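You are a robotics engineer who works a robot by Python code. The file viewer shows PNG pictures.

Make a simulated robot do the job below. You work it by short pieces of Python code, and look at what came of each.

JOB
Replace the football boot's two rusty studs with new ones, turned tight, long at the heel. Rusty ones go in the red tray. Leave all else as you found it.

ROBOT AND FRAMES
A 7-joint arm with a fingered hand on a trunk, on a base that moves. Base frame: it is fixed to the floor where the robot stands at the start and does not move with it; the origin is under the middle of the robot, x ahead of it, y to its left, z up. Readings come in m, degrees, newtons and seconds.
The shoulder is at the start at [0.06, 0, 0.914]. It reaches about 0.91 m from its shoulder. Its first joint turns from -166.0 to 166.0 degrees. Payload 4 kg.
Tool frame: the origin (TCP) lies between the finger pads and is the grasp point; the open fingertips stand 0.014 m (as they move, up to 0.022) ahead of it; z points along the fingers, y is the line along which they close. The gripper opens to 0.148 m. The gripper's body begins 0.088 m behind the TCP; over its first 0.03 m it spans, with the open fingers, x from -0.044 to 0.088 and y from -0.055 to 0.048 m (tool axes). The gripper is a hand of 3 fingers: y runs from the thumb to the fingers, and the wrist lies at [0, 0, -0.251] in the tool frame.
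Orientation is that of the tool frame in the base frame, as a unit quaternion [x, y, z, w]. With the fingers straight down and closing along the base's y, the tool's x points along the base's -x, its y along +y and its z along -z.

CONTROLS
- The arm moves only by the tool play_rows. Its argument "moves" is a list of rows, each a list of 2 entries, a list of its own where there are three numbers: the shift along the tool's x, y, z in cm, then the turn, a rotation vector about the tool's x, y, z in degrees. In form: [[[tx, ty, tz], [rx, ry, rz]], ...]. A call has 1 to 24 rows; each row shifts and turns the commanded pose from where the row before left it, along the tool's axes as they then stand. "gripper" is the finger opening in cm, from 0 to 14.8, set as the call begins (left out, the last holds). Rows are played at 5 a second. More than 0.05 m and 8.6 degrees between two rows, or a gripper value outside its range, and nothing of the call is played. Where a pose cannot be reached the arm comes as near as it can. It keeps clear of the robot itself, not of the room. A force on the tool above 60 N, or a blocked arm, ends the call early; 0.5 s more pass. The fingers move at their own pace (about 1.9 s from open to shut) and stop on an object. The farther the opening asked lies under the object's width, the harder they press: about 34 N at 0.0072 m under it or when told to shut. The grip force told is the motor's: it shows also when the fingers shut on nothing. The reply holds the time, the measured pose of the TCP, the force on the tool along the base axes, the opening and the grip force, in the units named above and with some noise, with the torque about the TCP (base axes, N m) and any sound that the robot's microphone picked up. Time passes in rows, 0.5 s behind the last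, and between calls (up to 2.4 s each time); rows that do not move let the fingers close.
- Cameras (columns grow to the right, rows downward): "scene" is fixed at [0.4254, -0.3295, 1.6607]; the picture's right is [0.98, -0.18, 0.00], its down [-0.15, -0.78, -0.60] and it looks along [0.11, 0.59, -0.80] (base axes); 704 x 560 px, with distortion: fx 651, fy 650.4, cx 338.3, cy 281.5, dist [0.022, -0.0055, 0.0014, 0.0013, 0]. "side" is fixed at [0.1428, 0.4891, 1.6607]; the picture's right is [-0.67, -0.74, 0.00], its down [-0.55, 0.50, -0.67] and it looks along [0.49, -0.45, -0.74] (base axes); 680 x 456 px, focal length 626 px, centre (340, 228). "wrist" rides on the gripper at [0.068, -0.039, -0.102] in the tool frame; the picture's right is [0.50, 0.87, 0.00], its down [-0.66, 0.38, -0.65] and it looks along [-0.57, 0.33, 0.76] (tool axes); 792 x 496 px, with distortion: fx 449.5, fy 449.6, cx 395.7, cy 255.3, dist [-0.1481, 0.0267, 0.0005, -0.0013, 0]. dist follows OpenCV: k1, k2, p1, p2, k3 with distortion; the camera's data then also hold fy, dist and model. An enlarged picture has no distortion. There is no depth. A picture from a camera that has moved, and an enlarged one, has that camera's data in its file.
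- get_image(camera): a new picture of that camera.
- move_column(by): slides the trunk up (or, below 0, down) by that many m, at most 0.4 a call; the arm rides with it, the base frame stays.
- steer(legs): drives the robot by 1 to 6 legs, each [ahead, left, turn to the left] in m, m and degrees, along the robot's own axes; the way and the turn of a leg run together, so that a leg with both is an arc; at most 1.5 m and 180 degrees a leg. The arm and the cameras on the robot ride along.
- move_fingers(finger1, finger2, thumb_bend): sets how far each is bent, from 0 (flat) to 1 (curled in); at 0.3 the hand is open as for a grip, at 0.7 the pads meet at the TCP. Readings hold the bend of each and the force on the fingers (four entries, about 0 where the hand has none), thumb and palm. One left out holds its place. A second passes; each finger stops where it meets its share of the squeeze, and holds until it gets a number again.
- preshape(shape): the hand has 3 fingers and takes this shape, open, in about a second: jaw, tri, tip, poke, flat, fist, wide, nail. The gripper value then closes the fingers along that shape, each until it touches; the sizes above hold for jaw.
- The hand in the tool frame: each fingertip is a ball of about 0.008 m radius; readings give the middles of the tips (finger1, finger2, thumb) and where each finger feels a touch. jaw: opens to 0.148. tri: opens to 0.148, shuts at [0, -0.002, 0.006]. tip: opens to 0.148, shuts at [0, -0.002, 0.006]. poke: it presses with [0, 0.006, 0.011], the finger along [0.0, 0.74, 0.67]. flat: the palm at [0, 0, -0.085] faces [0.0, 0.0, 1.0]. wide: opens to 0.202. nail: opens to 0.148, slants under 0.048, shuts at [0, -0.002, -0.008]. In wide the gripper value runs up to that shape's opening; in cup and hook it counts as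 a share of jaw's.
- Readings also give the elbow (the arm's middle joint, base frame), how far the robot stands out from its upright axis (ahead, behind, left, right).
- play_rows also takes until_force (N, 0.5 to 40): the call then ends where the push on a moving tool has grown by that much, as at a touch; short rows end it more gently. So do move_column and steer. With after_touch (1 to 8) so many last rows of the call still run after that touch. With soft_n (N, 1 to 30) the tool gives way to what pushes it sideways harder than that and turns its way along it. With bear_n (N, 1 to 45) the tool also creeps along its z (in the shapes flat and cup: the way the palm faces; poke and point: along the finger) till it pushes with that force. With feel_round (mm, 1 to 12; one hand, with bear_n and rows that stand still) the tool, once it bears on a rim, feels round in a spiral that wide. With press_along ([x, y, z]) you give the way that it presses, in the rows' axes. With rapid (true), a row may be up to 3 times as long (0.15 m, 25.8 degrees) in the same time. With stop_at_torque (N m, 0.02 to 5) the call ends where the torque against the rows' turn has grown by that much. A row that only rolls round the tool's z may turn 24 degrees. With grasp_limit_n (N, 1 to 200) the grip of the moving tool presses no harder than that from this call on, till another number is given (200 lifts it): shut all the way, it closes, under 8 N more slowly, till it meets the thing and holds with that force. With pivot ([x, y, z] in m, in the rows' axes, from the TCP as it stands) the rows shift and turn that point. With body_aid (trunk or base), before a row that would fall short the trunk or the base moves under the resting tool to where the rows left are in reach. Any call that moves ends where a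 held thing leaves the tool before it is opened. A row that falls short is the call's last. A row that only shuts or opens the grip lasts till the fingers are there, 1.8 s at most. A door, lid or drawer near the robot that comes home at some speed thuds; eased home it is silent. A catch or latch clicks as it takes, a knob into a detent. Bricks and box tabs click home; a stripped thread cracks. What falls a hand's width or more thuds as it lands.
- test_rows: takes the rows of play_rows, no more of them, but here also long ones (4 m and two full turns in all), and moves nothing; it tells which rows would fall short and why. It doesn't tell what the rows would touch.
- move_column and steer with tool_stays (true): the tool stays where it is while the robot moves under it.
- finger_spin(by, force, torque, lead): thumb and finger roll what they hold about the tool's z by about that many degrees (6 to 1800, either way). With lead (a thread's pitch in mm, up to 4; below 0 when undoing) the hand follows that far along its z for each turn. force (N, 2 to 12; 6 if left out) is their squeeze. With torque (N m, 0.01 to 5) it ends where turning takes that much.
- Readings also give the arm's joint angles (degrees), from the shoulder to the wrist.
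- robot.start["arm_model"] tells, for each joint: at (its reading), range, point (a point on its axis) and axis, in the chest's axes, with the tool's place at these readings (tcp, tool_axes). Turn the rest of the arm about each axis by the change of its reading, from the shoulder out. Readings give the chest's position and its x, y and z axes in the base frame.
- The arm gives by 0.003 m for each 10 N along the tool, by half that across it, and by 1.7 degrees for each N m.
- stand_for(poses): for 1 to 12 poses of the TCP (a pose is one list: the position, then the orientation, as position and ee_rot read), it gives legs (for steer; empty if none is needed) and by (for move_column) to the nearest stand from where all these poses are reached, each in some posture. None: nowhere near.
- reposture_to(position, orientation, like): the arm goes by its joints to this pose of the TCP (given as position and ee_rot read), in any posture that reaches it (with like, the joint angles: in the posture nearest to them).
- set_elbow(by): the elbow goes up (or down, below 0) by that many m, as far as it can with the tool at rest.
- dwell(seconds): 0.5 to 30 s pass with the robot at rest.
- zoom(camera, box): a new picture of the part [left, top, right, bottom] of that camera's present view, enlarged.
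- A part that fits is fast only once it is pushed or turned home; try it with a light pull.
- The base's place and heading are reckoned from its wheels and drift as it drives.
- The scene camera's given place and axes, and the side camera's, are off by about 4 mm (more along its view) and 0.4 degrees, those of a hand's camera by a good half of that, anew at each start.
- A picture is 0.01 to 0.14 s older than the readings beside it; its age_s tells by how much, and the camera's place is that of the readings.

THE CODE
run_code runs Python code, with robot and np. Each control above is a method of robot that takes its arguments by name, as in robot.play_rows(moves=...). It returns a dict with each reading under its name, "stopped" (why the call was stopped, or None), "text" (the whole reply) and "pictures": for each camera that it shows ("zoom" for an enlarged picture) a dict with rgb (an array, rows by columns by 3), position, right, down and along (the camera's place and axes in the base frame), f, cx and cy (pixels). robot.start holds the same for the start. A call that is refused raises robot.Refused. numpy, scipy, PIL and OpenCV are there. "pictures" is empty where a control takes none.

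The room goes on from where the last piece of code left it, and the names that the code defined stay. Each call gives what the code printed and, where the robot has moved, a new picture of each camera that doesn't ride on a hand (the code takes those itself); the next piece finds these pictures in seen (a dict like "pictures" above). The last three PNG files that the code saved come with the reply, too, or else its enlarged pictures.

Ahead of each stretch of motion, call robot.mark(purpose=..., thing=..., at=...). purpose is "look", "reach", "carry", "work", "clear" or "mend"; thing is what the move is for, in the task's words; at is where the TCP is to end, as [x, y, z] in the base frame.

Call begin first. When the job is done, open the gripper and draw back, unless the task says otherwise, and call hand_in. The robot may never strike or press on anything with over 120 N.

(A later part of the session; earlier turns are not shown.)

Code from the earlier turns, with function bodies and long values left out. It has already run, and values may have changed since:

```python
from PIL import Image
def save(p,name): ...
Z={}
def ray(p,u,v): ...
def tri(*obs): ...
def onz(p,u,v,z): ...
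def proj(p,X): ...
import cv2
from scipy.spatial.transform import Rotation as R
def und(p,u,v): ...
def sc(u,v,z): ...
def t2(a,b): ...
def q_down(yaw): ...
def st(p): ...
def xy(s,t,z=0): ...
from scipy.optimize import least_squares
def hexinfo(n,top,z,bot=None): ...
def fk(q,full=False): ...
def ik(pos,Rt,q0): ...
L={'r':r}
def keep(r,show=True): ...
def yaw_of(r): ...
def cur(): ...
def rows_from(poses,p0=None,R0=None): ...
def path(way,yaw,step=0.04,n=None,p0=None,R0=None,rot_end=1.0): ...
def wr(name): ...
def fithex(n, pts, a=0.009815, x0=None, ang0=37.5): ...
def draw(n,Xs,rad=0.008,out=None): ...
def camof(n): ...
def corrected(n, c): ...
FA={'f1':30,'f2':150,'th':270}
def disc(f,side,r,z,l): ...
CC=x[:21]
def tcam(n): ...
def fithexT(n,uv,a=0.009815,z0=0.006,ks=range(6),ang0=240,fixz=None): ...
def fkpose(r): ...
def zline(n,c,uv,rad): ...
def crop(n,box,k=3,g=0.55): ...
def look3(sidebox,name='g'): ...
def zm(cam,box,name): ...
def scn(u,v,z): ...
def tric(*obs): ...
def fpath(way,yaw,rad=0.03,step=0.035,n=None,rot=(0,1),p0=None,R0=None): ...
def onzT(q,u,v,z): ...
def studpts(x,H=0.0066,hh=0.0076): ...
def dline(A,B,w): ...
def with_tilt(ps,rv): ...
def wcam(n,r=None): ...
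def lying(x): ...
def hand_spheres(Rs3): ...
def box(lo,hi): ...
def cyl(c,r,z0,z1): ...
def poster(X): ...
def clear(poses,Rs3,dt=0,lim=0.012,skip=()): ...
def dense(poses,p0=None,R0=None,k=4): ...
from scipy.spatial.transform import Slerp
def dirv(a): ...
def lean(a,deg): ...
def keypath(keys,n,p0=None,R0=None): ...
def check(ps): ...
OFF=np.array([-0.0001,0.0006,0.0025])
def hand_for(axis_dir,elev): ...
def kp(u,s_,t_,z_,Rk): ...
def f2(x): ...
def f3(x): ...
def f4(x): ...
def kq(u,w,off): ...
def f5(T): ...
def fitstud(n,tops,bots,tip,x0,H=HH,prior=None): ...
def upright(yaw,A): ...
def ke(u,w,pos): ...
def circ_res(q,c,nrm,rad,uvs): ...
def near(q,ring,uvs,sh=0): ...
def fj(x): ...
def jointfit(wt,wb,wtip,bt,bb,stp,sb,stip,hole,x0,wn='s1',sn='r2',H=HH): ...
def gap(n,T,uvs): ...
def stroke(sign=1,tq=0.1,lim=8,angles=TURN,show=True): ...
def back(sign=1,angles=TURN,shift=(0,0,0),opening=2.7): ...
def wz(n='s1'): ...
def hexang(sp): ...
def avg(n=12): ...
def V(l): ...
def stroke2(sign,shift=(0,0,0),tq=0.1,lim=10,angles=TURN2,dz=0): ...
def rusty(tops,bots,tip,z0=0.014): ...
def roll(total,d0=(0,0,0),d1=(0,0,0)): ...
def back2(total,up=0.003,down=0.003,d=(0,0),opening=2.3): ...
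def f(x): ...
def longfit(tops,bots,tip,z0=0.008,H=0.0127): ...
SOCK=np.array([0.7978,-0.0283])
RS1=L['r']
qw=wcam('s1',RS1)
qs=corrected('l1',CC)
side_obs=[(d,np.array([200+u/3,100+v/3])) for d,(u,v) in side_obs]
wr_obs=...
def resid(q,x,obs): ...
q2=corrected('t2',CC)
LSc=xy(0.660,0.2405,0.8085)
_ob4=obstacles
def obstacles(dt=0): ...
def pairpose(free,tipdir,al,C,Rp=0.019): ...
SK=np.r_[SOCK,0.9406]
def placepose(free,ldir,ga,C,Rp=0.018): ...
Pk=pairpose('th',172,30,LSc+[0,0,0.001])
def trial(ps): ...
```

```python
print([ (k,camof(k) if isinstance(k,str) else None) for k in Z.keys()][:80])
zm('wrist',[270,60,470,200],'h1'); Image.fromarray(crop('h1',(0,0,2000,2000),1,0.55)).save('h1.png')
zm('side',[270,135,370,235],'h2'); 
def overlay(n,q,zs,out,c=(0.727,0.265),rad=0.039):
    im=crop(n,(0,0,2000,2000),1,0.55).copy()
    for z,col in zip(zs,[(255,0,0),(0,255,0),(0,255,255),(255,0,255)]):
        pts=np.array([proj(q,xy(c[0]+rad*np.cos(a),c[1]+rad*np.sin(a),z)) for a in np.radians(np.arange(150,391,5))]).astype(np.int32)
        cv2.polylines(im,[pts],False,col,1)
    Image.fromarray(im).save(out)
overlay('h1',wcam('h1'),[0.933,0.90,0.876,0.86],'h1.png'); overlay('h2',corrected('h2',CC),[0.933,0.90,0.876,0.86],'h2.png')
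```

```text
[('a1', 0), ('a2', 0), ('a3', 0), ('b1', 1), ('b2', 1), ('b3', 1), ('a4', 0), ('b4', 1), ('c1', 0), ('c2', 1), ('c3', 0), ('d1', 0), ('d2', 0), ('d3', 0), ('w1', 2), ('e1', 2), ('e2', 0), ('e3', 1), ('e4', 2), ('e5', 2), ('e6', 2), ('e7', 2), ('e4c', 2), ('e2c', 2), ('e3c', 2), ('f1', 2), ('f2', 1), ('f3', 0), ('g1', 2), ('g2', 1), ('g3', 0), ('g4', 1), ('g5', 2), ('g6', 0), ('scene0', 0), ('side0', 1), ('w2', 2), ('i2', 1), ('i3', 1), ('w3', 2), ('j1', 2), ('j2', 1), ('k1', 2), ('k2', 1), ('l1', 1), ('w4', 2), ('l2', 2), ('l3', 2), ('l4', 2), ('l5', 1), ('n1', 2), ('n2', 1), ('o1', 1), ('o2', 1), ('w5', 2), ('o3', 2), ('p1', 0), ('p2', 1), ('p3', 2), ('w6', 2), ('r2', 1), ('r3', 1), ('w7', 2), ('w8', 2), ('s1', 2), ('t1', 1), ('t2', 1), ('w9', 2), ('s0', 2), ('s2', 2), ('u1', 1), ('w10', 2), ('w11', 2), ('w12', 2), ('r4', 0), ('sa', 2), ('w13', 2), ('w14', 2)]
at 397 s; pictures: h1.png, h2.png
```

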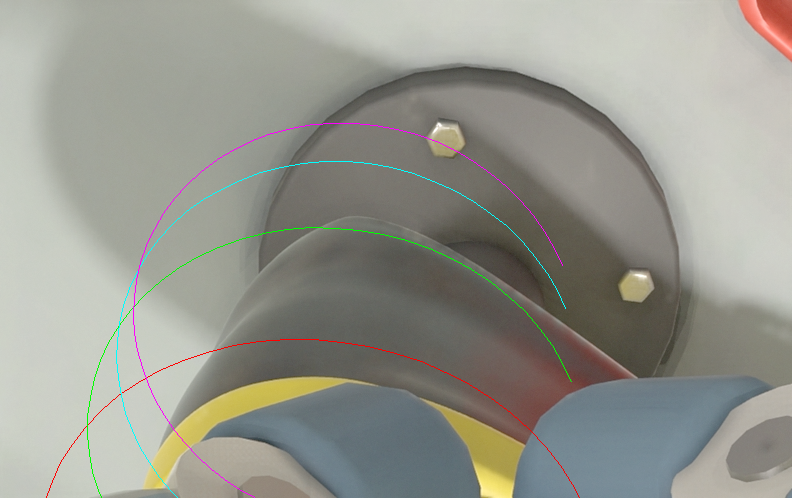

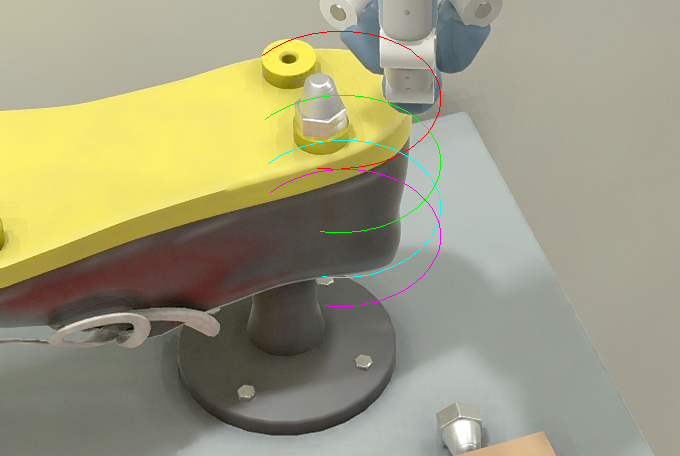

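```python
qa=wcam('h1'); qb=corrected('h2',CC)
def tri2(qa,ua,qb,ub):
    s=least_squares(lambda X:np.r_[proj(qa,X)-ua,proj(qb,X)-ub],xy(0.71,0.25,0.87),x_scale=.001); return st(s.x),np.round(s.fun,1)
print('collar corner',tri2(qa,(352,218),qb,(385,271)))
for uv in [(145,482),(200,408),(260,383),(330,378),(420,395),(500,432)]: print('sole lower edge (wrist)',st(onz(qa,*uv,0.927)))
for uv in [(411,125),(385,152),(330,172),(250,185),(340,50)]: print('sole (side)',st(onz(qb,*uv,0.933)))
_ob5=obstacles
def obstacles(dt=0):
    o=_ob5(dt)
    o['bootH']=cyl((0.729,0.272),0.035,0.92,0.934); o['bootU']=cyl((0.729,0.272),0.033,0.862,0.92); o['bootR']=box([0.692,0.272,0.862],[0.765,0.40,0.933])
    return o
for al in (10,15,20,25,30):
  for sh in (0,0.0015):
    C=LSc+dirv(352)*sh+[0,0,0.0005]
    print(al,sh,end=' '); clear([pairpose('th',172,al,C)],[0.0212,0.0212,0.016],dt=0.001,lim=0.008,skip=('table',))
    print('   closed',end=' '); clear([pairpose('th',172,al,C)],[0.0185,0.0185,0.016],dt=0.001,lim=0.008,skip=('table','bootU','bootR','bootH'))
```

```text
collar corner (array([0.7119, 0.253 , 0.8509]), array([-0.1, -0.5, -1. , -0.6]))
sole lower edge (wrist) [0.7303 0.2375 0.927 ]
sole lower edge (wrist) [0.7156 0.2375 0.927 ]
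sole lower edge (wrist) [0.7076 0.2418 0.927 ]
sole lower edge (wrist) [0.7013 0.2486 0.927 ]
sole lower edge (wrist) [0.6961 0.2594 0.927 ]
sole lower edge (wrist) [0.6941 0.2712 0.927 ]
sole (side) [0.7036 0.244  0.933 ]
sole (side) [0.6929 0.2582 0.933 ]
sole (side) [0.6896 0.2809 0.933 ]
sole (side) [0.6931 0.3109 0.933 ]
sole (side) [0.7534 0.2553 0.933 ]
10 0 {'trayF': (np.float64(1.2), 'f20', 0), 'trayR': (np.float64(1.2), 'f20', 0), 'block': (np.float64(-0.2), 'f10', 0), 'bootR': (np.float64(5.5), 'palm', 0), 'bootH': (np.float64(0.0), 'palm', 0), 'bootU': (np.float64(-1.7), 'th1', 0)}
   closed {'trayF': (np.float64(3.6), 'f21', 0), 'trayR': (np.float64(3.6), 'f21', 0), 'block': (np.float64(0.9), 'f10', 0)}
10 0.0015 {'trayF': (np.float64(1.5), 'f20', 0), 'trayR': (np.float64(1.5), 'f20', 0), 'block': (np.float64(1.3), 'f10', 0), 'bootR': (np.float64(4.7), 'palm', 0), 'bootH': (np.float64(-1.3), 'palm', 0), 'bootU': (np.float64(-2.1), 'th1', 0)}
   closed {'trayF': (np.float64(3.8), 'f21', 0), 'trayR': (np.float64(3.8), 'f21', 0), 'block': (np.float64(2.4), 'f10', 0)}
15 0 {'trayF': (np.float64(0.6), 'f21', 0), 'trayR': (np.float64(0.6), 'f21', 0), 'block': (np.float64(-1.3), 'f10', 0), 'bootU': (np.float64(0.3), 'th1', 0)}
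   closed {'trayF': (np.float64(2.7), 'f21', 0), 'trayR': (np.float64(2.7), 'f21', 0), 'block': (np.float64(-0.4), 'f11', 0)}
15 0.0015 {'trayF': (np.float64(0.8), 'f21', 0), 'trayR': (np.float64(0.8), 'f21', 0), 'block': (np.float64(0.1), 'f10', 0), 'bootH': (np.float64(7.5), 'palm', 0), 'bootU': (np.float64(-0.3), 'th1', 0)}
   closed {'trayF': (np.float64(2.8), 'f21', 0), 'trayR': (np.float64(2.8), 'f21', 0), 'block': (np.float64(0.6), 'f11', 0)}
20 0 {'trayF': (np.float64(-0.4), 'f21', 0), 'trayR': (np.float64(-0.4), 'f21', 0), 'block': (np.float64(-2.4), 'f11', 0), 'bootU': (np.float64(2.9), 'th1', 0)}
   closed {'trayF': (np.float64(1.7), 'f21', 0), 'trayR': (np.float64(1.7), 'f21', 0), 'block': (np.float64(-2.4), 'f11', 0)}
20 0.0015 {'trayF': (np.float64(-0.3), 'f21', 0), 'trayR': (np.float64(-0.3), 'f21', 0), 'block': (np.float64(-1.5), 'f11', 0), 'bootU': (np.float64(2.2), 'th1', 0)}
   closed {'trayF': (np.float64(1.9), 'f21', 0), 'trayR': (np.float64(1.9), 'f21', 0), 'block': (np.float64(-1.3), 'f11', 0)}
25 0 {'trayF': (np.float64(-1.4), 'f21', 0), 'trayR': (np.float64(-1.2), 'f21', 0), 'block': (np.float64(-3.9), 'f11', 0), 'bootU': (np.float64(6.2), 'th1', 0)}
   closed {'trayF': (np.float64(0.9), 'f21', 0), 'trayR': (np.float64(0.9), 'f21', 0), 'block': (np.float64(-4.2), 'f11', 0)}
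25 0.0015 {'trayF': (np.float64(-1.3), 'f21', 0), 'trayR': (np.float64(-1.2), 'f21', 0), 'block': (np.float64(-3.2), 'f11', 0), 'bootU': (np.float64(5.3), 'th1', 0)}
   closed {'trayF': (np.float64(1.1), 'f21', 0), 'trayR': (np.float64(1.1), 'f21', 0), 'block': (np.float64(-3.2), 'f11', 0)}
30 0 {'trayF': (np.float64(-2.3), 'f21', 0), 'trayR': (np.float64(-1.7), 'f21', 0), 'block': (np.float64(-5.1), 'f11', 0)}
   closed {'trayF': (np.float64(0.1), 'f21', 0), 'trayR': (np.float64(0.4), 'f21', 0), 'block': (np.float64(-6.0), 'f11', 0)}
30 0.0015 {'trayF': (np.float64(-2.1), 'f21', 0), 'trayR': (np.float64(-1.9), 'f21', 0), 'block': (np.float64(-4.5), 'f11', 0)}
   closed {'trayF': (np.float64(0.3), 'f21', 0), 'trayR': (np.float64(0.3), 'f21', 0), 'block': (np.float64(-5.0), 'f11', 0)}
at 397 s; pictures: none, as the robot has not moved
```

```python
AL=19
C=LSc+dirv(352)*0.001+[0,0,0.0005]
Gp,Rp_=pairpose('th',172,AL,C)
for ld in (-75,-80,-90,-100):
    Pl=placepose('th',ld,90-AL,SK+[0,0,0.007])
    t=trial([(Gp+[0,0,0.15],Rp_),(Gp,Rp_),(Gp+[0,0,0.12],Rp_),(Pl[0]+[0,0,0.03],Pl[1]),Pl])
    print(ld,'wrist',st(Pl[0]+Pl[1].apply([0,0,-0.251])),t.split('\nfingertips')[0][:300]); clear([Pl],[0.0185,0.0185,0.10],dt=0.001,lim=0.012); clear([Pl],[0.0225,0.0225,0.10],dt=0.001,lim=0.005)
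p,Rr=cur(); Sl=Slerp([0,1],R.concatenate([Rr,Rp_]))
HV=Gp+[0,0,0.024]-dirv(352)*0.006
keys=[(0.3,xy(0.640,0.238,0.965),Sl(0.42)),(0.65,xy(0.640,0.236,0.895),Sl(0.9)),(0.8,xy(0.652,0.238,0.865),Rp_),(1,HV,Rp_)]
ps=keypath(keys,16); check(ps); clear(dense(ps),0.0212,dt=0.001,lim=0.015); print(st(Gp),st(HV))
```

```text
-75 wrist [0.812  0.0403 1.0228] every row is in reach
{'bootR': (np.float64(5.5), 'f10', 0), 'wall': (np.float64(9.1), 'palm', 0), 'heelL': (np.float64(2.1), 'f10', 0), 'bootH': (np.float64(4.5), 'f10', 0), 'heelLc': (np.float64(5.7), 'f10', 0), 'heelLt': (np.float64(7.1), 'f10', 0), 'bootU': (np.float64(9.6), 'th0', 0)}
{'heelL': (np.float64(-0.2), 'f10', 0), 'heelLc': (np.float64(3.1), 'f10', 0), 'heelLt': (np.float64(4.6), 'f10', 0)}
-80 wrist [0.7911 0.0357 1.0228] every row is in reach
{'bootR': (np.float64(5.5), 'f10', 0), 'heelL': (np.float64(0.8), 'f10', 0), 'bootH': (np.float64(4.5), 'f10', 0), 'heelLc': (np.float64(3.8), 'f10', 0), 'heelLt': (np.float64(5.0), 'f10', 0), 'bootU': (np.float64(9.1), 'th0', 0)}
{'heelL': (np.float64(-1.3), 'f10', 0), 'heelLc': (np.float64(1.4), 'f10', 0), 'heelLt': (np.float64(2.3), 'f10', 0)}
-90 wrist [0.7484 0.0319 1.0228] every row is in reach
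{'bootR': (np.float64(5.5), 'f10', 0), 'heelL': (np.float64(-1.4), 'f10', 0), 'bootH': (np.float64(4.5), 'f10', 0), 'heelLc': (np.float64(0.2), 'f10', 0), 'heelLt': (np.float64(-0.0), 'f10', 0), 'bootU': (np.float64(8.3), 'th0', 0)}
{'heelL': (np.float64(-2.7), 'f10', 0), 'heelLc': (np.float64(-1.8), 'f10', 0), 'heelLt': (np.float64(-2.5), 'f10', 0)}
-100 wrist [0.7057 0.0357 1.0228] every row is in reach
{'bootR': (np.float64(5.5), 'f10', 0), 'heelL': (np.float64(-2.5), 'f10', 0), 'bootH': (np.float64(4.5), 'f10', 0), 'heelLc': (np.float64(-2.4), 'f10', 0), 'heelLt': (np.float64(-4.8), 'f10', 0), 'bootU': (np.float64(8.2), 'th0', 0)}
{'heelL': (np.float64(-3.1), 'f10', 0), 'heelLc': (np.float64(-3.3), 'f10', 0), 'heelLt': (np.float64(-8.1), 'f10', 0)}
max step 1.46 6.66 every row is in reach
{'bootH': (np.float64(8.1), 'th1', 54), 'bootU': (np.float64(3.2), 'th1', 63), 'block': (np.float64(10.3), 'f10', 63)}
[0.668  0.2394 0.8178] [0.662  0.2402 0.8418]
at 397 s; pictures: scene, side
```

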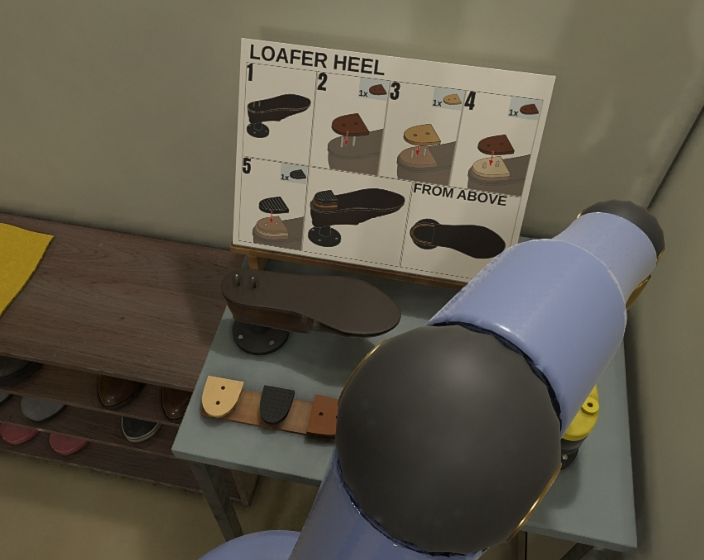

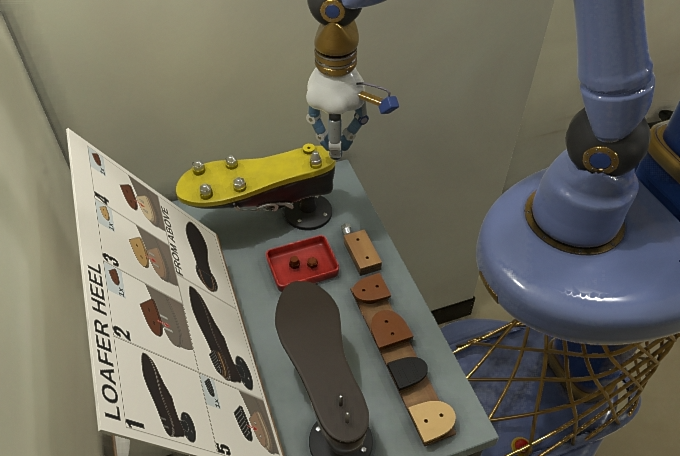

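```python
robot.mark(purpose='mend',thing='fallen long new stud',at=[float(v) for v in Gp])
r=keep(robot.play_rows(moves=rows_from(ps),gripper=2.65,grasp_limit_n=6)); print(st(np.array(r['position'])),r['fingertips'],r['bend'],r['joint angles'])
wr('w15'); zm('wrist',[350,110,510,240],'s1'); Image.fromarray(crop('s1',(0,0,2000,2000),1,0.7)).save('s1.png'); zm('side',[320,200,380,250],'l1'); RS1=L['r']
```

```text
t 401.0 pos [0.7056, -0.031, 0.84] yaw 58.4 F [0.0, -0.4, 0.6] T [0.02, 0.01, -0.02] w 0.0259 g 0.0 stop None
    {"joints allow a turn about the tool's z of": [330.0, -130.0]}
[0.6642 0.2402 0.84  ] [[0.0181, 0.0115, 0.0059], [-0.0181, 0.0096, 0.0062], [0.0003, -0.0208, 0.0065]] [0.63, 0.63, 0.63] [31.3, 27.9, 15.8, 127.6, -52.1, 33.5, -53.2]
at 401 s; pictures: scene, side, w15.png, s1.png, l1.png
```

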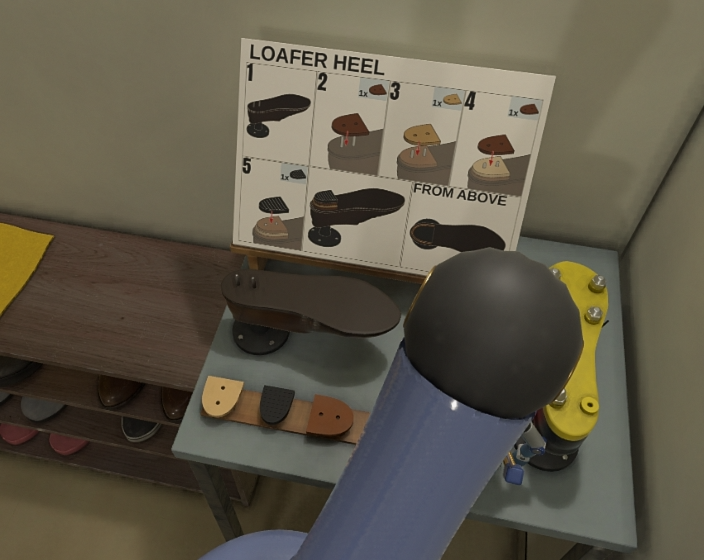

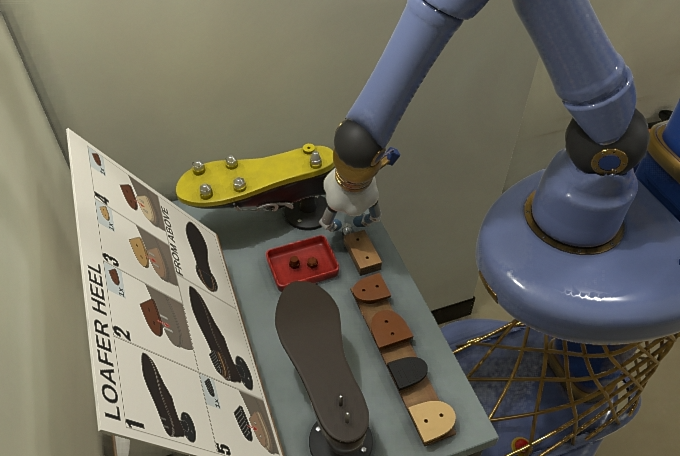

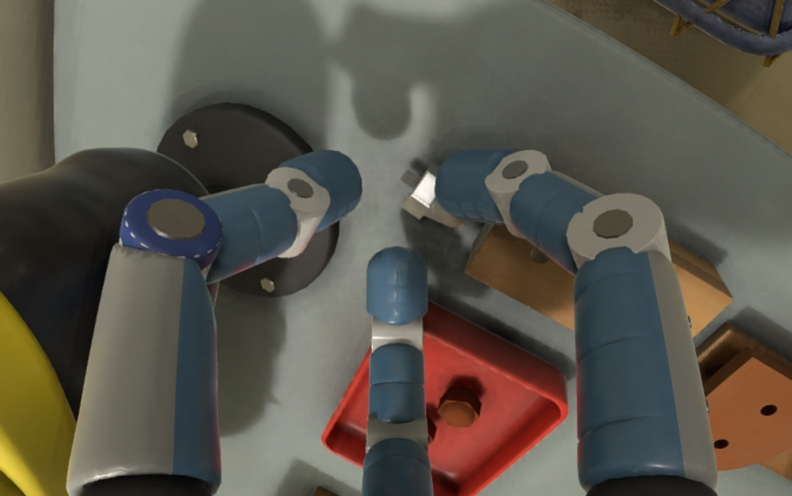

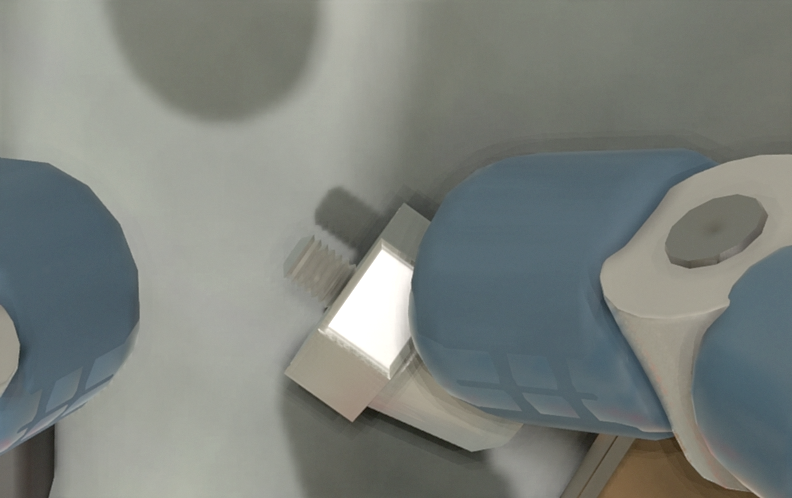

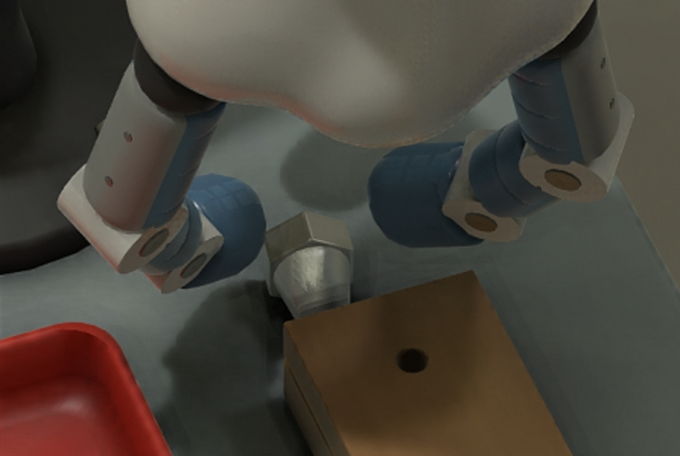

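```python
qw=wcam('s1',RS1); p,Rr=cur()
PINF=np.array([0,0.0095,0.006])
obs=[(+.004,(404,203)),(+.004,(381,240)),(+.004,(318,328)),(+.004,(285,373)),(-.004,(389,378)),(-.004,(353,421))]
def fl(x,zp=None):
    ax,c=lying(x); o=[resid(qw,x,obs),(proj(qw,x[:3]+ax*0.009)-[297,256])*0.5,[(x[4]-0)/0.5,(x[5]-3.9)/2]]
    if zp is not None: o.append([(x[2]-zp)/0.0003])
    return np.concatenate(o)
for zp in (None,0.8085-0.0023):
    s=least_squares(lambda x:fl(x,zp),np.r_[LSc,352-22.4-360,0,4],x_scale=[.001,.001,.001,3,3,3]); x=s.x; c=x[:3]-Rr.apply(OFF); d=c-(p+Rr.apply(PINF))
    print(st(c),'dir',(x[3]+22.4)%360,x[4:],np.round(s.fun,1)); print('  stud - pinch: along thread',d@dirv(352),'lateral(+t)',d@dirv(82),'up',d[2])
print('pinch axis dir',np.degrees(np.arctan2(*st(Rr.apply([1,0,0]))[1::-1])), Rr.apply([1,0,0])[2])
```

```text
[0.6637 0.2389 0.8097] dir 352.8857264382574 [-1.7852  7.7481] [ 2.1 -2.7 -3.2  3.8  2.2 -1.3 -0.2  1.9 -2.8 -4.7  0.8  2.6  1.9  0.9
 -3.6  1.9]
  stud - pinch: along thread 0.006790463073007676 lateral(+t) -0.0014013094617696328 up -0.021549618134202086
[0.6637 0.2393 0.8089] dir 352.8952606096915 [-1.7932  7.7214] [ 1.8 -2.1 -3.3  4.2  2.4 -1.4  0.2  1.5 -3.  -4.9  0.8  2.   2.   1.
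 -3.6  1.9  0.6]
  stud - pinch: along thread 0.00676414809568873 lateral(+t) -0.0010088286495625954 up -0.022352989998350226
pinch axis dir -97.81376751324036 -0.0009111244094425486
at 401 s; pictures: none, as the robot has not moved
```

```python
h=dirv(352)*0.0075+dirv(82)*(-0.0012)
way=[p+h*0.35+[0,0,-0.003],p+h*0.7+[0,0,-0.0075],p+h*0.92+[0,0,-0.012],p+h+[0,0,-0.016],p+h+[0,0,-0.0192],p+h+[0,0,-0.0215]]
r=keep(robot.play_rows(moves=rows_from([(w,Rr) for w in way]),until_force=2)); print(st(np.array(r['position'])),r['fingertips'],r['finger forces'])
zm('wrist',[350,160,510,290],'s1'); Image.fromarray(crop('s1',(0,0,2000,2000),1,0.7)).save('s1.png'); zm('side',[320,205,380,255],'l1'); Image.fromarray(crop('l1',(0,0,2000,2000),1,0.7)).save('l1.png'); RS1=L['r']
```

```text
t 402.6 pos [0.71, -0.0369, 0.8174] yaw 58.4 F [0.4, -0.1, 0.3] T [0.01, -0.01, -0.02] w 0.0259 g 0.0 stop None
    {'touch': [None, [-0.0135, 0.0124, 0.0142], None], "joints allow a turn about the tool's z of": [330.0, -130.0]}
[0.6705 0.2364 0.8174] [[0.0181, 0.0115, 0.0059], [-0.0181, 0.0096, 0.0062], [0.0003, -0.0208, 0.0065]] [0.1, 0.3, 0.1, 0.0, 0.1, 0.1]
at 403 s; pictures: scene, side, s1.png, l1.png
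```

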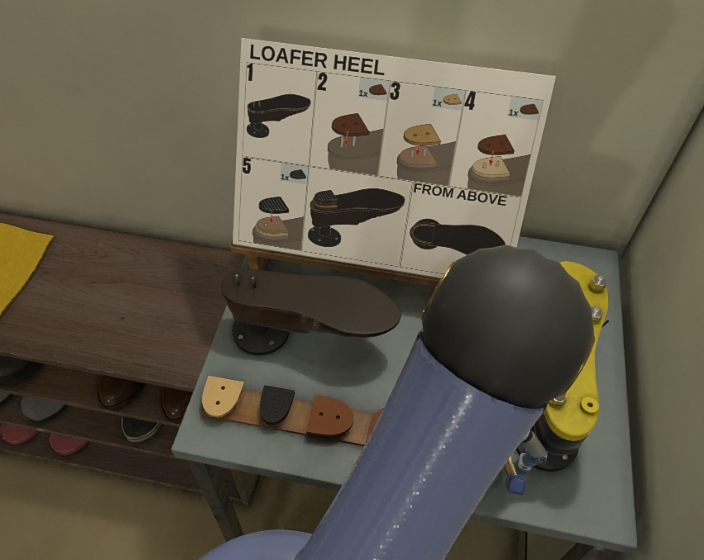

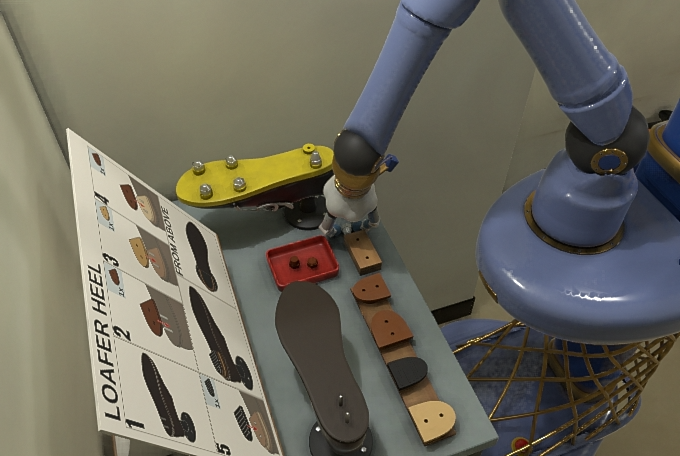

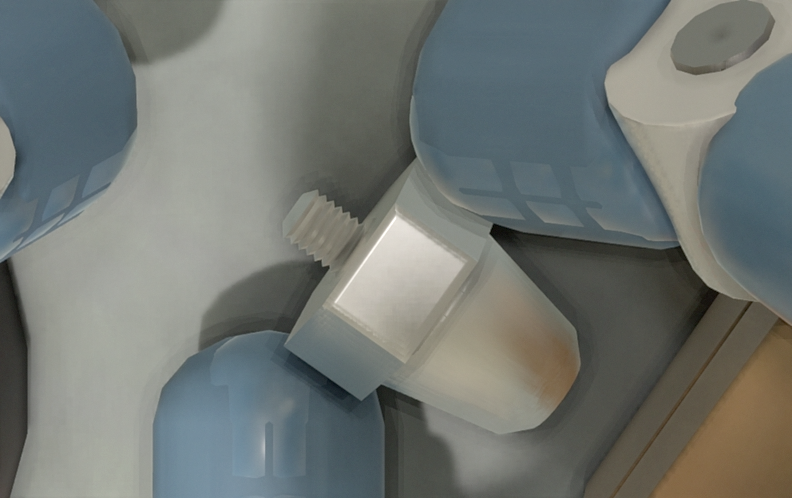

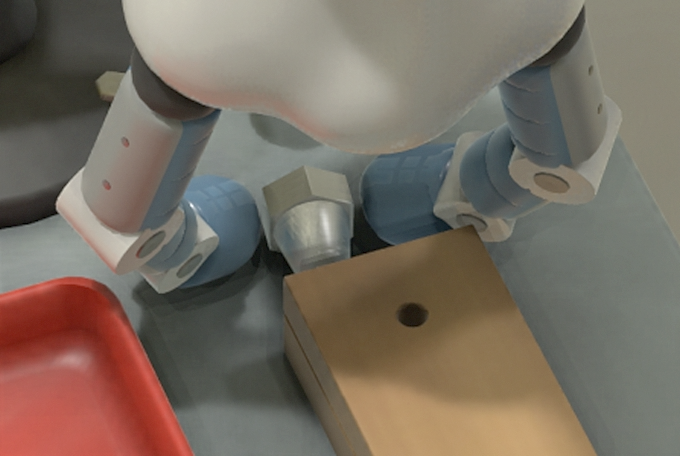

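```python
def lyingfit(obs,thread_end,tip=None,x0=None,prior=None):
    """fit in the tool frame; returns hex centre, axis (toward the thread)"""
    qw=wcam('s1',RS1); p,Rr=cur()
    def fl(x):
        ax,c=lying(x); o=[resid(qw,x,obs)]
        if thread_end is not None: o.append((proj(qw,x[:3]+ax*0.009)-thread_end)*0.7)
        if tip is not None: o.append((proj(qw,x[:3]-ax*0.0167)-tip)*0.5)
        if prior is not None: o.append(prior(x))
        return np.concatenate(o)
    s=min([least_squares(fl,x0+[0,0,0,0,0,k],x_scale=[.001,.001,.001,3,3,3]) for k in (-20,0,20)],key=lambda s:s.cost); x=s.x
    SC=Rr.inv().apply(x[:3]-p)-OFF; SA=Rr.inv().apply(lying(x)[0])
    print('SC',SC,'SA',SA,'dir',round((x[3]+22.4)%360,1),'elev',round(x[4],1),'spin',round(x[5],1),np.round(s.fun,1)); return x,SC,SA
obs=[(+.004,(415,160)),(+.004,(396,205)),(+.004,(325,306)),(+.004,(285,344)),(-.004,(475,262)),(-.004,(406,363)),(-.004,(362,401)),(-.004,(493,223))]
x,SC,SA=lyingfit(obs,[299,215],x0=x)
p,Rr=cur(); d=Rr.apply(SC-PINF); print('stud - pinch: along thread',d@dirv(352),'lateral(+t)',d@dirv(82),'up',d[2])
```

```text
SC [ 0.0038  0.0066 -0.0024] SA [-0.0639 -0.8886  0.4542] dir 355.9 elev -8.4 spin 12.0 [-2.2  3.  -1.1  0.7  2.4 -3.6 -5.8 -7.6  0.3  1.5 -0.2 -3.5  5.6  0.3
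  6.4  1.9 -7.8 10.4]
stud - pinch: along thread 5.982458102902199e-05 lateral(+t) -0.0038424868948528728 up 0.008849829933898375
at 403 s; pictures: none, as the robot has not moved
```

```python
def ov(x,n='s1',out='s1.png',q=None):
    q=q or wcam(n,RS1); im=crop(n,(0,0,2000,2000),1,0.7).copy(); ax,c=lying(x)
    for d in (.004,-.004):
        cv2.polylines(im,[np.array([proj(q,c(k,d)) for k in range(6)]).astype(np.int32)],True,(255,0,0) if d>0 else (0,160,0),1)
    for d in (0.009,-0.0167): cv2.circle(im,tuple(int(v) for v in proj(q,x[:3]+ax*d)),3,(0,0,255),-1)
    Image.fromarray(im).save(out)
obs=[(+.004,(415,160)),(+.004,(396,205)),(+.004,(325,306)),(+.004,(285,344)),(-.004,(478,260)),(-.004,(406,363)),(-.004,(362,401))]
x,SC,SA=lyingfit(obs,[299,215],tip=[548,398],x0=np.r_[LSc+[0.003,-0.002,-0.002],352-22.4-360,0,6],prior=lambda x:[x[4]/1.0])
d=Rr.apply(SC-PINF); print('stud - pinch: along thread',d@dirv(352),'lateral(+t)',d@dirv(82),'up',d[2]); ov(x)
x2,SC2,SA2=lyingfit(obs,[299,215],tip=[548,398],x0=x,prior=lambda x:[x[4]/1.0,((x[:3]-Rr.apply(OFF)-p-Rr.apply(PINF))[2]+0.0003)/0.0002])
d=Rr.apply(SC2-PINF); print('stud - pinch: along thread',d@dirv(352),'lateral(+t)',d@dirv(82),'up',d[2]); ov(x2,out='s2.png')
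```

```text
SC [ 0.0035  0.007  -0.0017] SA [-0.0641 -0.8927  0.446 ] dir 355.9 elev -7.9 spin 12.1 [-1.9  3.  -1.2 -0.3  3.1 -4.9 -3.5 -7.7 -2.9  1.9  0.3 -5.5  7.8 -0.7
 -7.  10.4  6.2 13.3 -7.9]
stud - pinch: along thread -4.919827612451364e-05 lateral(+t) -0.003494479951050905 up 0.008062689250920681
SC [-0.0006  0.0099  0.0047] SA [-0.0655 -0.8907  0.4498] dir 356.0 elev -8.2 spin 13.4 [ -4.6  10.9  -0.9   3.3   7.4  -6.9   0.9  -8.9  -7.1   2.4   0.3 -10.5
   6.6  -5.9  -3.5  12.9   0.7   9.6  -8.2   7.1]
stud - pinch: along thread -0.0008350344994934708 lateral(+t) 0.0005799959264924793 up 0.0011246758574021626
at 403 s; pictures: s1.png, s2.png
```

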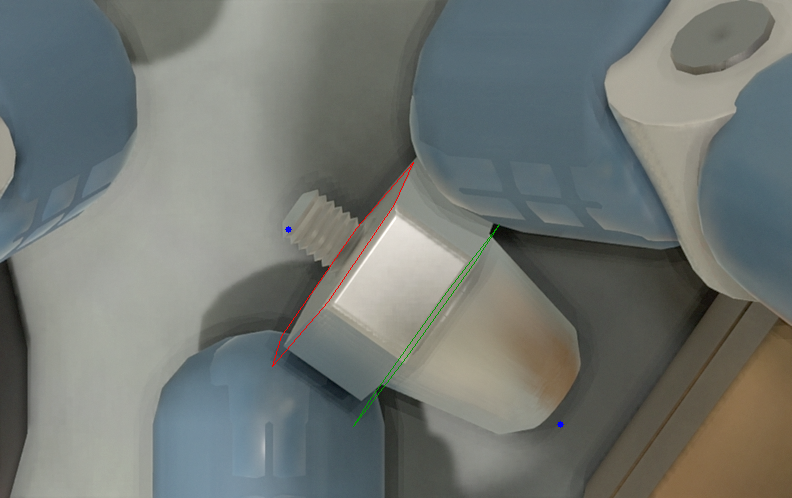

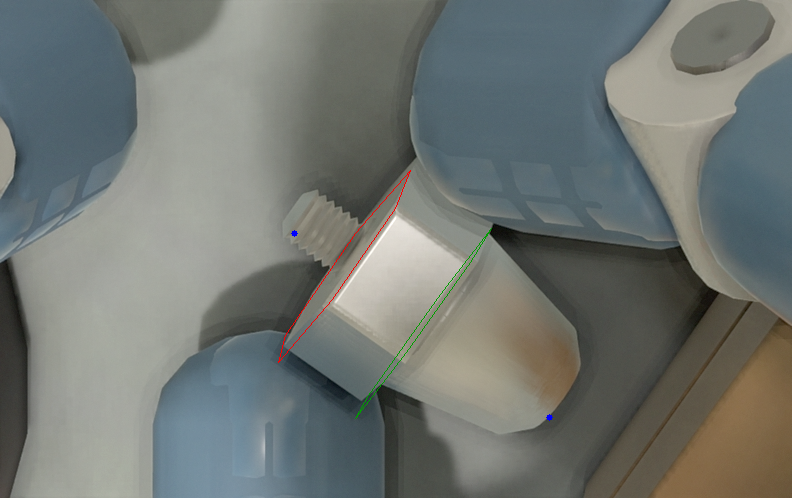

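```python
def lyingfit(obs,thread_end,tip=None,x0=None,prior=None):
    qw=wcam('s1',RS1); p,Rr=cur()
    def fl(x):
        ax,c=lying(x); o=[proj(qw,c(k,d))-uv for k,d,uv in obs]
        if thread_end is not None: o.append((proj(qw,x[:3]+ax*0.009)-thread_end)*0.7)
        if tip is not None: o.append((proj(qw,x[:3]-ax*0.0167)-tip)*0.5)
        if prior is not None: o.append(prior(x))
        return np.concatenate(o)
    s=least_squares(fl,x0,x_scale=[.001,.001,.001,3,3,3]); x=s.x
    SC=Rr.inv().apply(x[:3]-p)-OFF; SA=Rr.inv().apply(lying(x)[0])
    print('SC',SC,'SA',SA,'dir',round((x[3]+22.4)%360,1),'elev',round(x[4],1),'spin',round(x[5],1),np.round(s.fun,1)); return x,SC,SA
obs=[(4,.004,(415,160)),(5,.004,(396,205)),(0,.004,(325,306)),(1,.004,(285,344)),(5,-.004,(478,260)),(0,-.004,(406,363)),(1,-.004,(362,401))]
x,SC,SA=lyingfit(obs,[299,215],x0=np.r_[LSc+[0.003,-0.002,-0.002],352-22.4-360,0,3])
d=Rr.apply(SC-PINF); print('stud - pinch: along thread',d@dirv(352),'lateral(+t)',d@dirv(82),'up',d[2]); ov(x)
```

```text
SC [-0.0022  0.0119  0.0102] SA [ 0.0155 -0.955   0.2961] dir 351.3 elev 1.4 spin -1.9 [ 1.1 -2.8 -0.2 -0.3  0.7 -0.5 -0.8  3.  -1.4  1.6  0.6 -1.3 -1.5 -1.4
  2.1  2.6]
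stud - pinch: along thread -0.0009400264434484235 lateral(+t) 0.0022201661146816687 up -0.004704631389345079
at 403 s; pictures: s1.png
```

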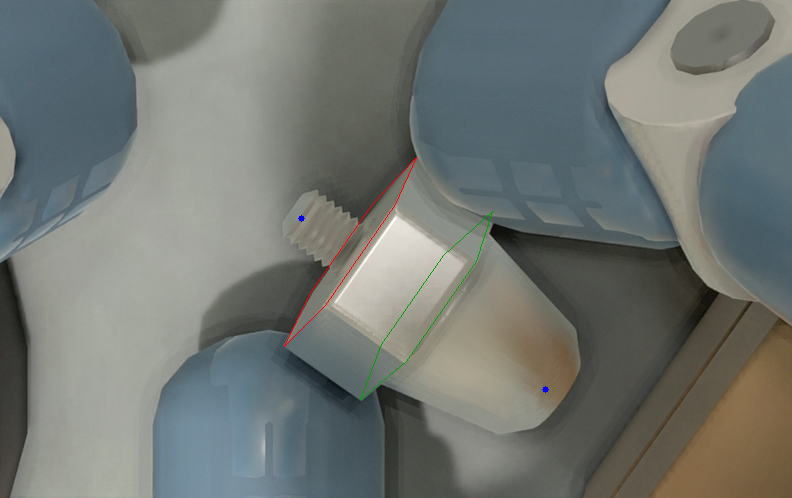

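```python
def wl():
    global RS1
    zm('wrist',[350,160,510,290],'s1'); Image.fromarray(crop('s1',(0,0,2000,2000),1,0.7)).save('s1.png'); RS1=L['r']
r=keep(robot.move_fingers(finger1=0.668,finger2=0.668)); print(r['bend'],r['fingertips'],r['finger forces'])
wl(); zm('side',[320,205,380,255],'l1'); Image.fromarray(crop('l1',(0,0,2000,2000),1,0.7)).save('l1.png')
```

```text
t 403.9 pos [0.7096, -0.0368, 0.8179] yaw 58.4 F [-1.1, 1.1, 2.3] T [-0.01, 0.03, -0.02] w 0.019 g 3.1 stop None
    {'mean force': [-0.13, 0.22, 0.45], 'touch': [[0.0111, 0.0097, 0.0106], [-0.0091, 0.0105, 0.0087], None]}
[0.64, 0.64, 0.63] [[0.0165, 0.0094, 0.0063], [-0.0162, 0.0097, 0.0073], [0.0003, -0.0208, 0.0065]] [3.4, 2.3, 0.0, 0.0, 0.0, 0.0]
at 404 s; pictures: scene, side, s1.png, l1.png
```

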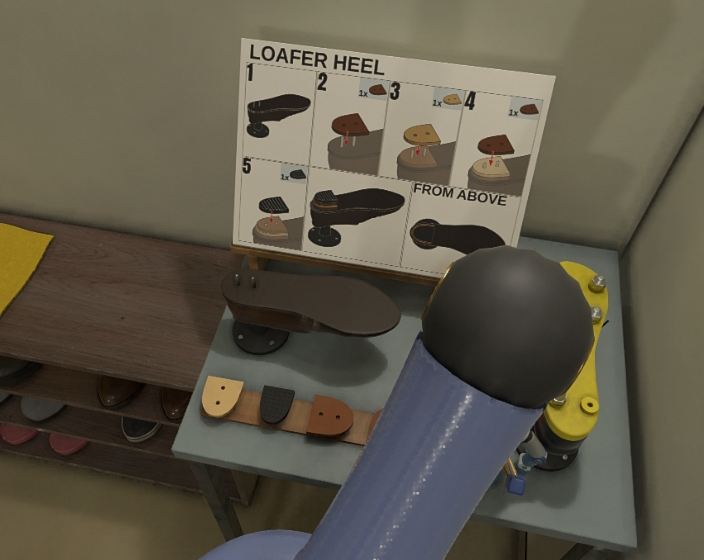

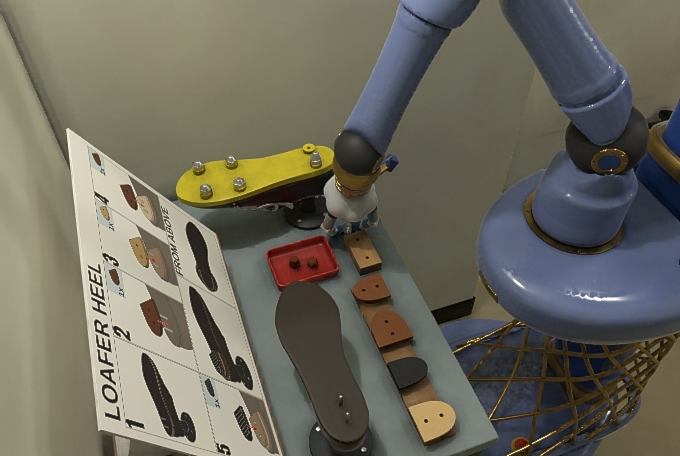

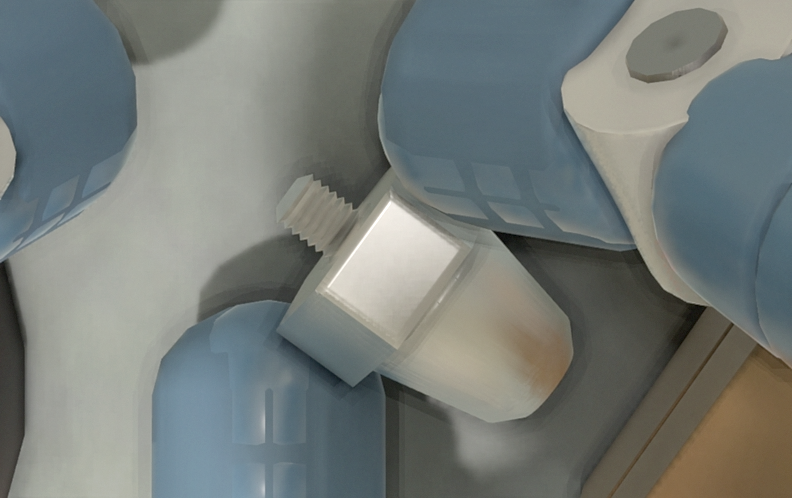

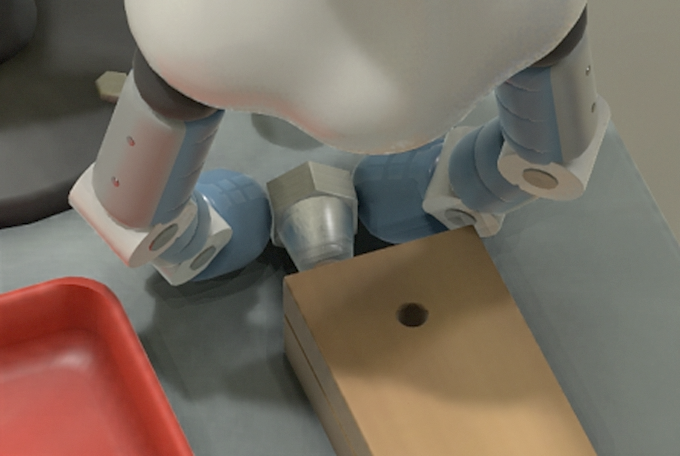

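```python
p,Rr=cur(); Z['s0']=Z['s1']
r=keep(robot.play_rows(moves=rows_from([(p+[0,0,0.002],Rr)]),grasp_limit_n=8)); print(r['bend'],r['fingertips'],r['finger forces'])
wl(); Z['sa']=Z['s1']
r=keep(robot.move_fingers(finger1=0.668,finger2=0.668)); print(r['bend'],r['fingertips'],r['finger forces'])
wl(); Image.fromarray(np.hstack([crop(n,(230,110,620,450),1.3,0.7) for n in ['s0','sa','s1']])).save('s3.png')
```

```text
t 404.6 pos [0.7095, -0.0363, 0.8206] yaw 58.4 F [-0.4, 1.3, 0.0] T [0.03, 0.0, -0.04] w 0.0196 g 2.6 stop None
    {'touch': [[0.0121, 0.0089, 0.0107], [-0.0078, 0.0069, 0.0058], None], "joints allow a turn about the tool's z of": [330.0, -130.0]}
[0.63, 0.67, 0.63] [[0.0169, 0.0097, 0.0075], [-0.014, 0.0056, 0.0051], [0.0003, -0.0208, 0.0065]] [2.8, 2.6, 0.1, 0.0, 0.0, 0.0]
t 405.5 pos [0.7095, -0.0362, 0.8209] yaw 58.4 F [0.4, -0.1, 0.7] T [0.01, 0.0, 0.0] w 0.0183 g 3.5 stop None
    {'mean force': [0.26, -0.12, 0.4], 'touch': [[0.0087, 0.01, 0.0093], [-0.0096, 0.0107, 0.0097], None]}
[0.65, 0.63, 0.63] [[0.0147, 0.0095, 0.0076], [-0.0155, 0.0103, 0.0076], [0.0003, -0.0208, 0.0065]] [3.7, 3.9, 0.1, 0.0, 0.1, 0.0]
at 406 s; pictures: scene, side, s1.png, s3.png
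```

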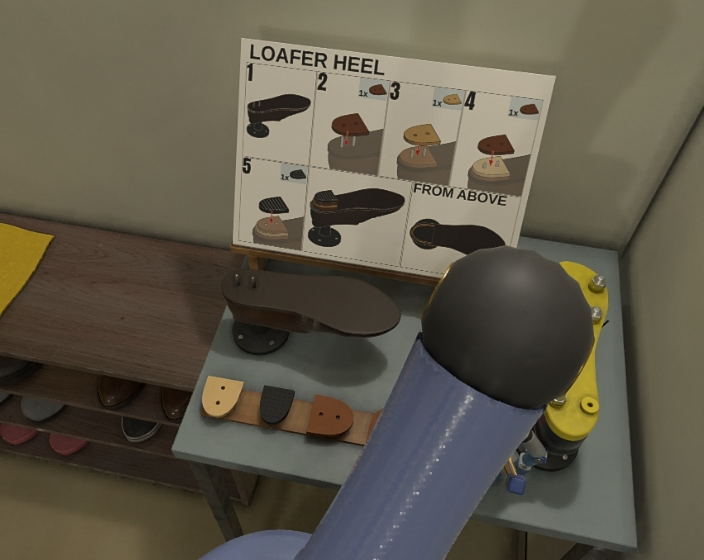

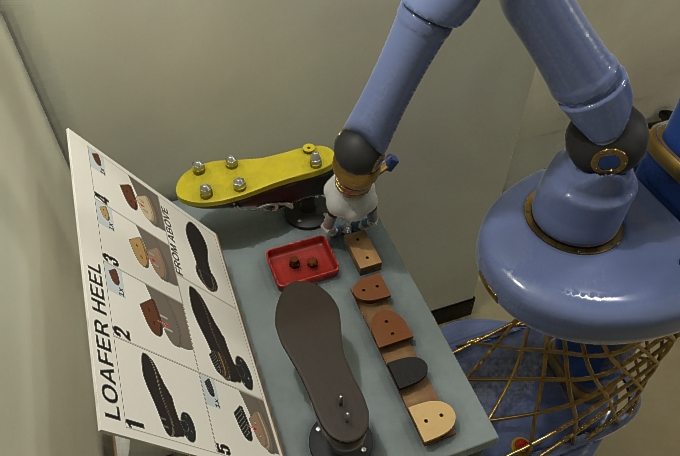

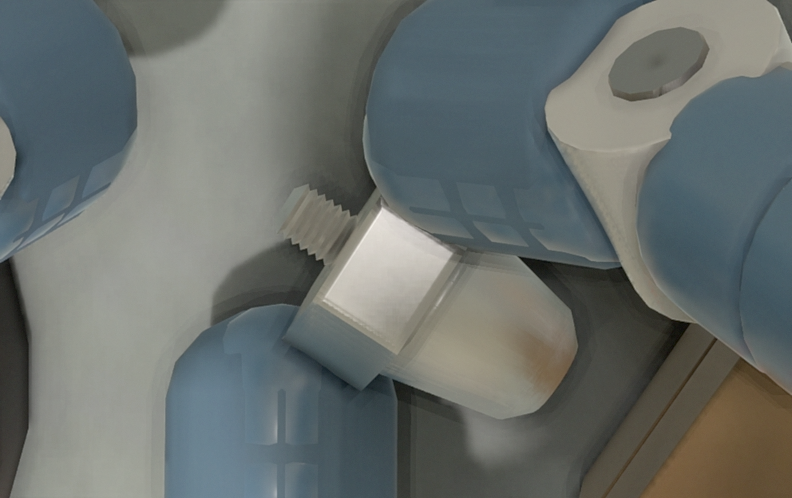

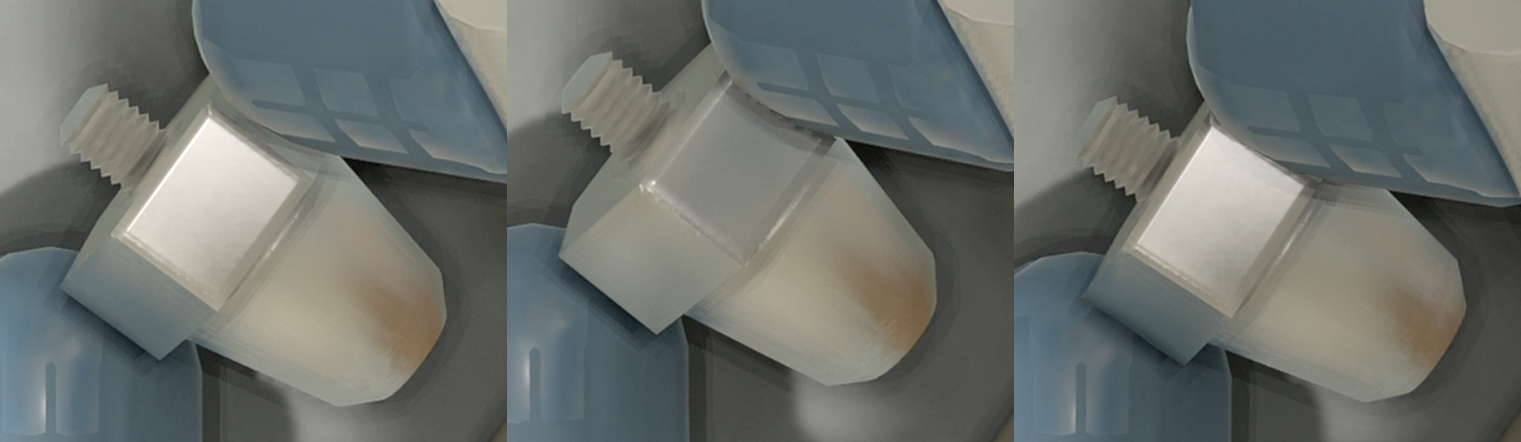

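```python
Z['l0']=Z['l1']
zm('side',[320,205,380,255],'l1')
Image.fromarray(np.hstack([crop(n,(200,120,440,300),3,0.7) for n in ['l0','l1']])).save('l1.png')
print(L['r']['text'])
```

```text
clock: 405.5
position: [0.7095, -0.0362, 0.8209]
ee_rot: [-0.492, 0.856, -0.14, 0.082]
ft_force: [0.4, -0.1, 0.7]
mean force: [0.26, -0.12, 0.4]
torque: [0.01, 0.0, 0.0]
width: 0.0183
grip_force: 3.5
shape: fingers
bend: [0.65, 0.63, 0.63]
finger forces: [3.7, 3.9, 0.1, 0.0, 0.1, 0.0]
fingertips: [[0.0147, 0.0095, 0.0076], [-0.0155, 0.0103, 0.0076], [0.0003, -0.0208, 0.0065]]
touch: [[0.0087, 0.01, 0.0093], [-0.0096, 0.0107, 0.0097], -]
joint angles: [31.5, 31.2, 14.7, 127.6, -57.3, 31.3, -48.7]
elbow: [0.5675, -0.1367, 1.3415]
trunk travel left (down, up): [-0.507, 0.083]
robot x, y, heading: [0.3862, -0.3224, 68.2]
stands out: [0.456, 0.307, 0.328, 0.293]
chest position: [0.3861, -0.3217, 1.0716]
chest axes: [[0.3751, 0.927, 0.0], [-0.927, 0.3751, 0.0], [0.0, 0.0, 1.0]]
at 406 s; pictures: l1.png
```

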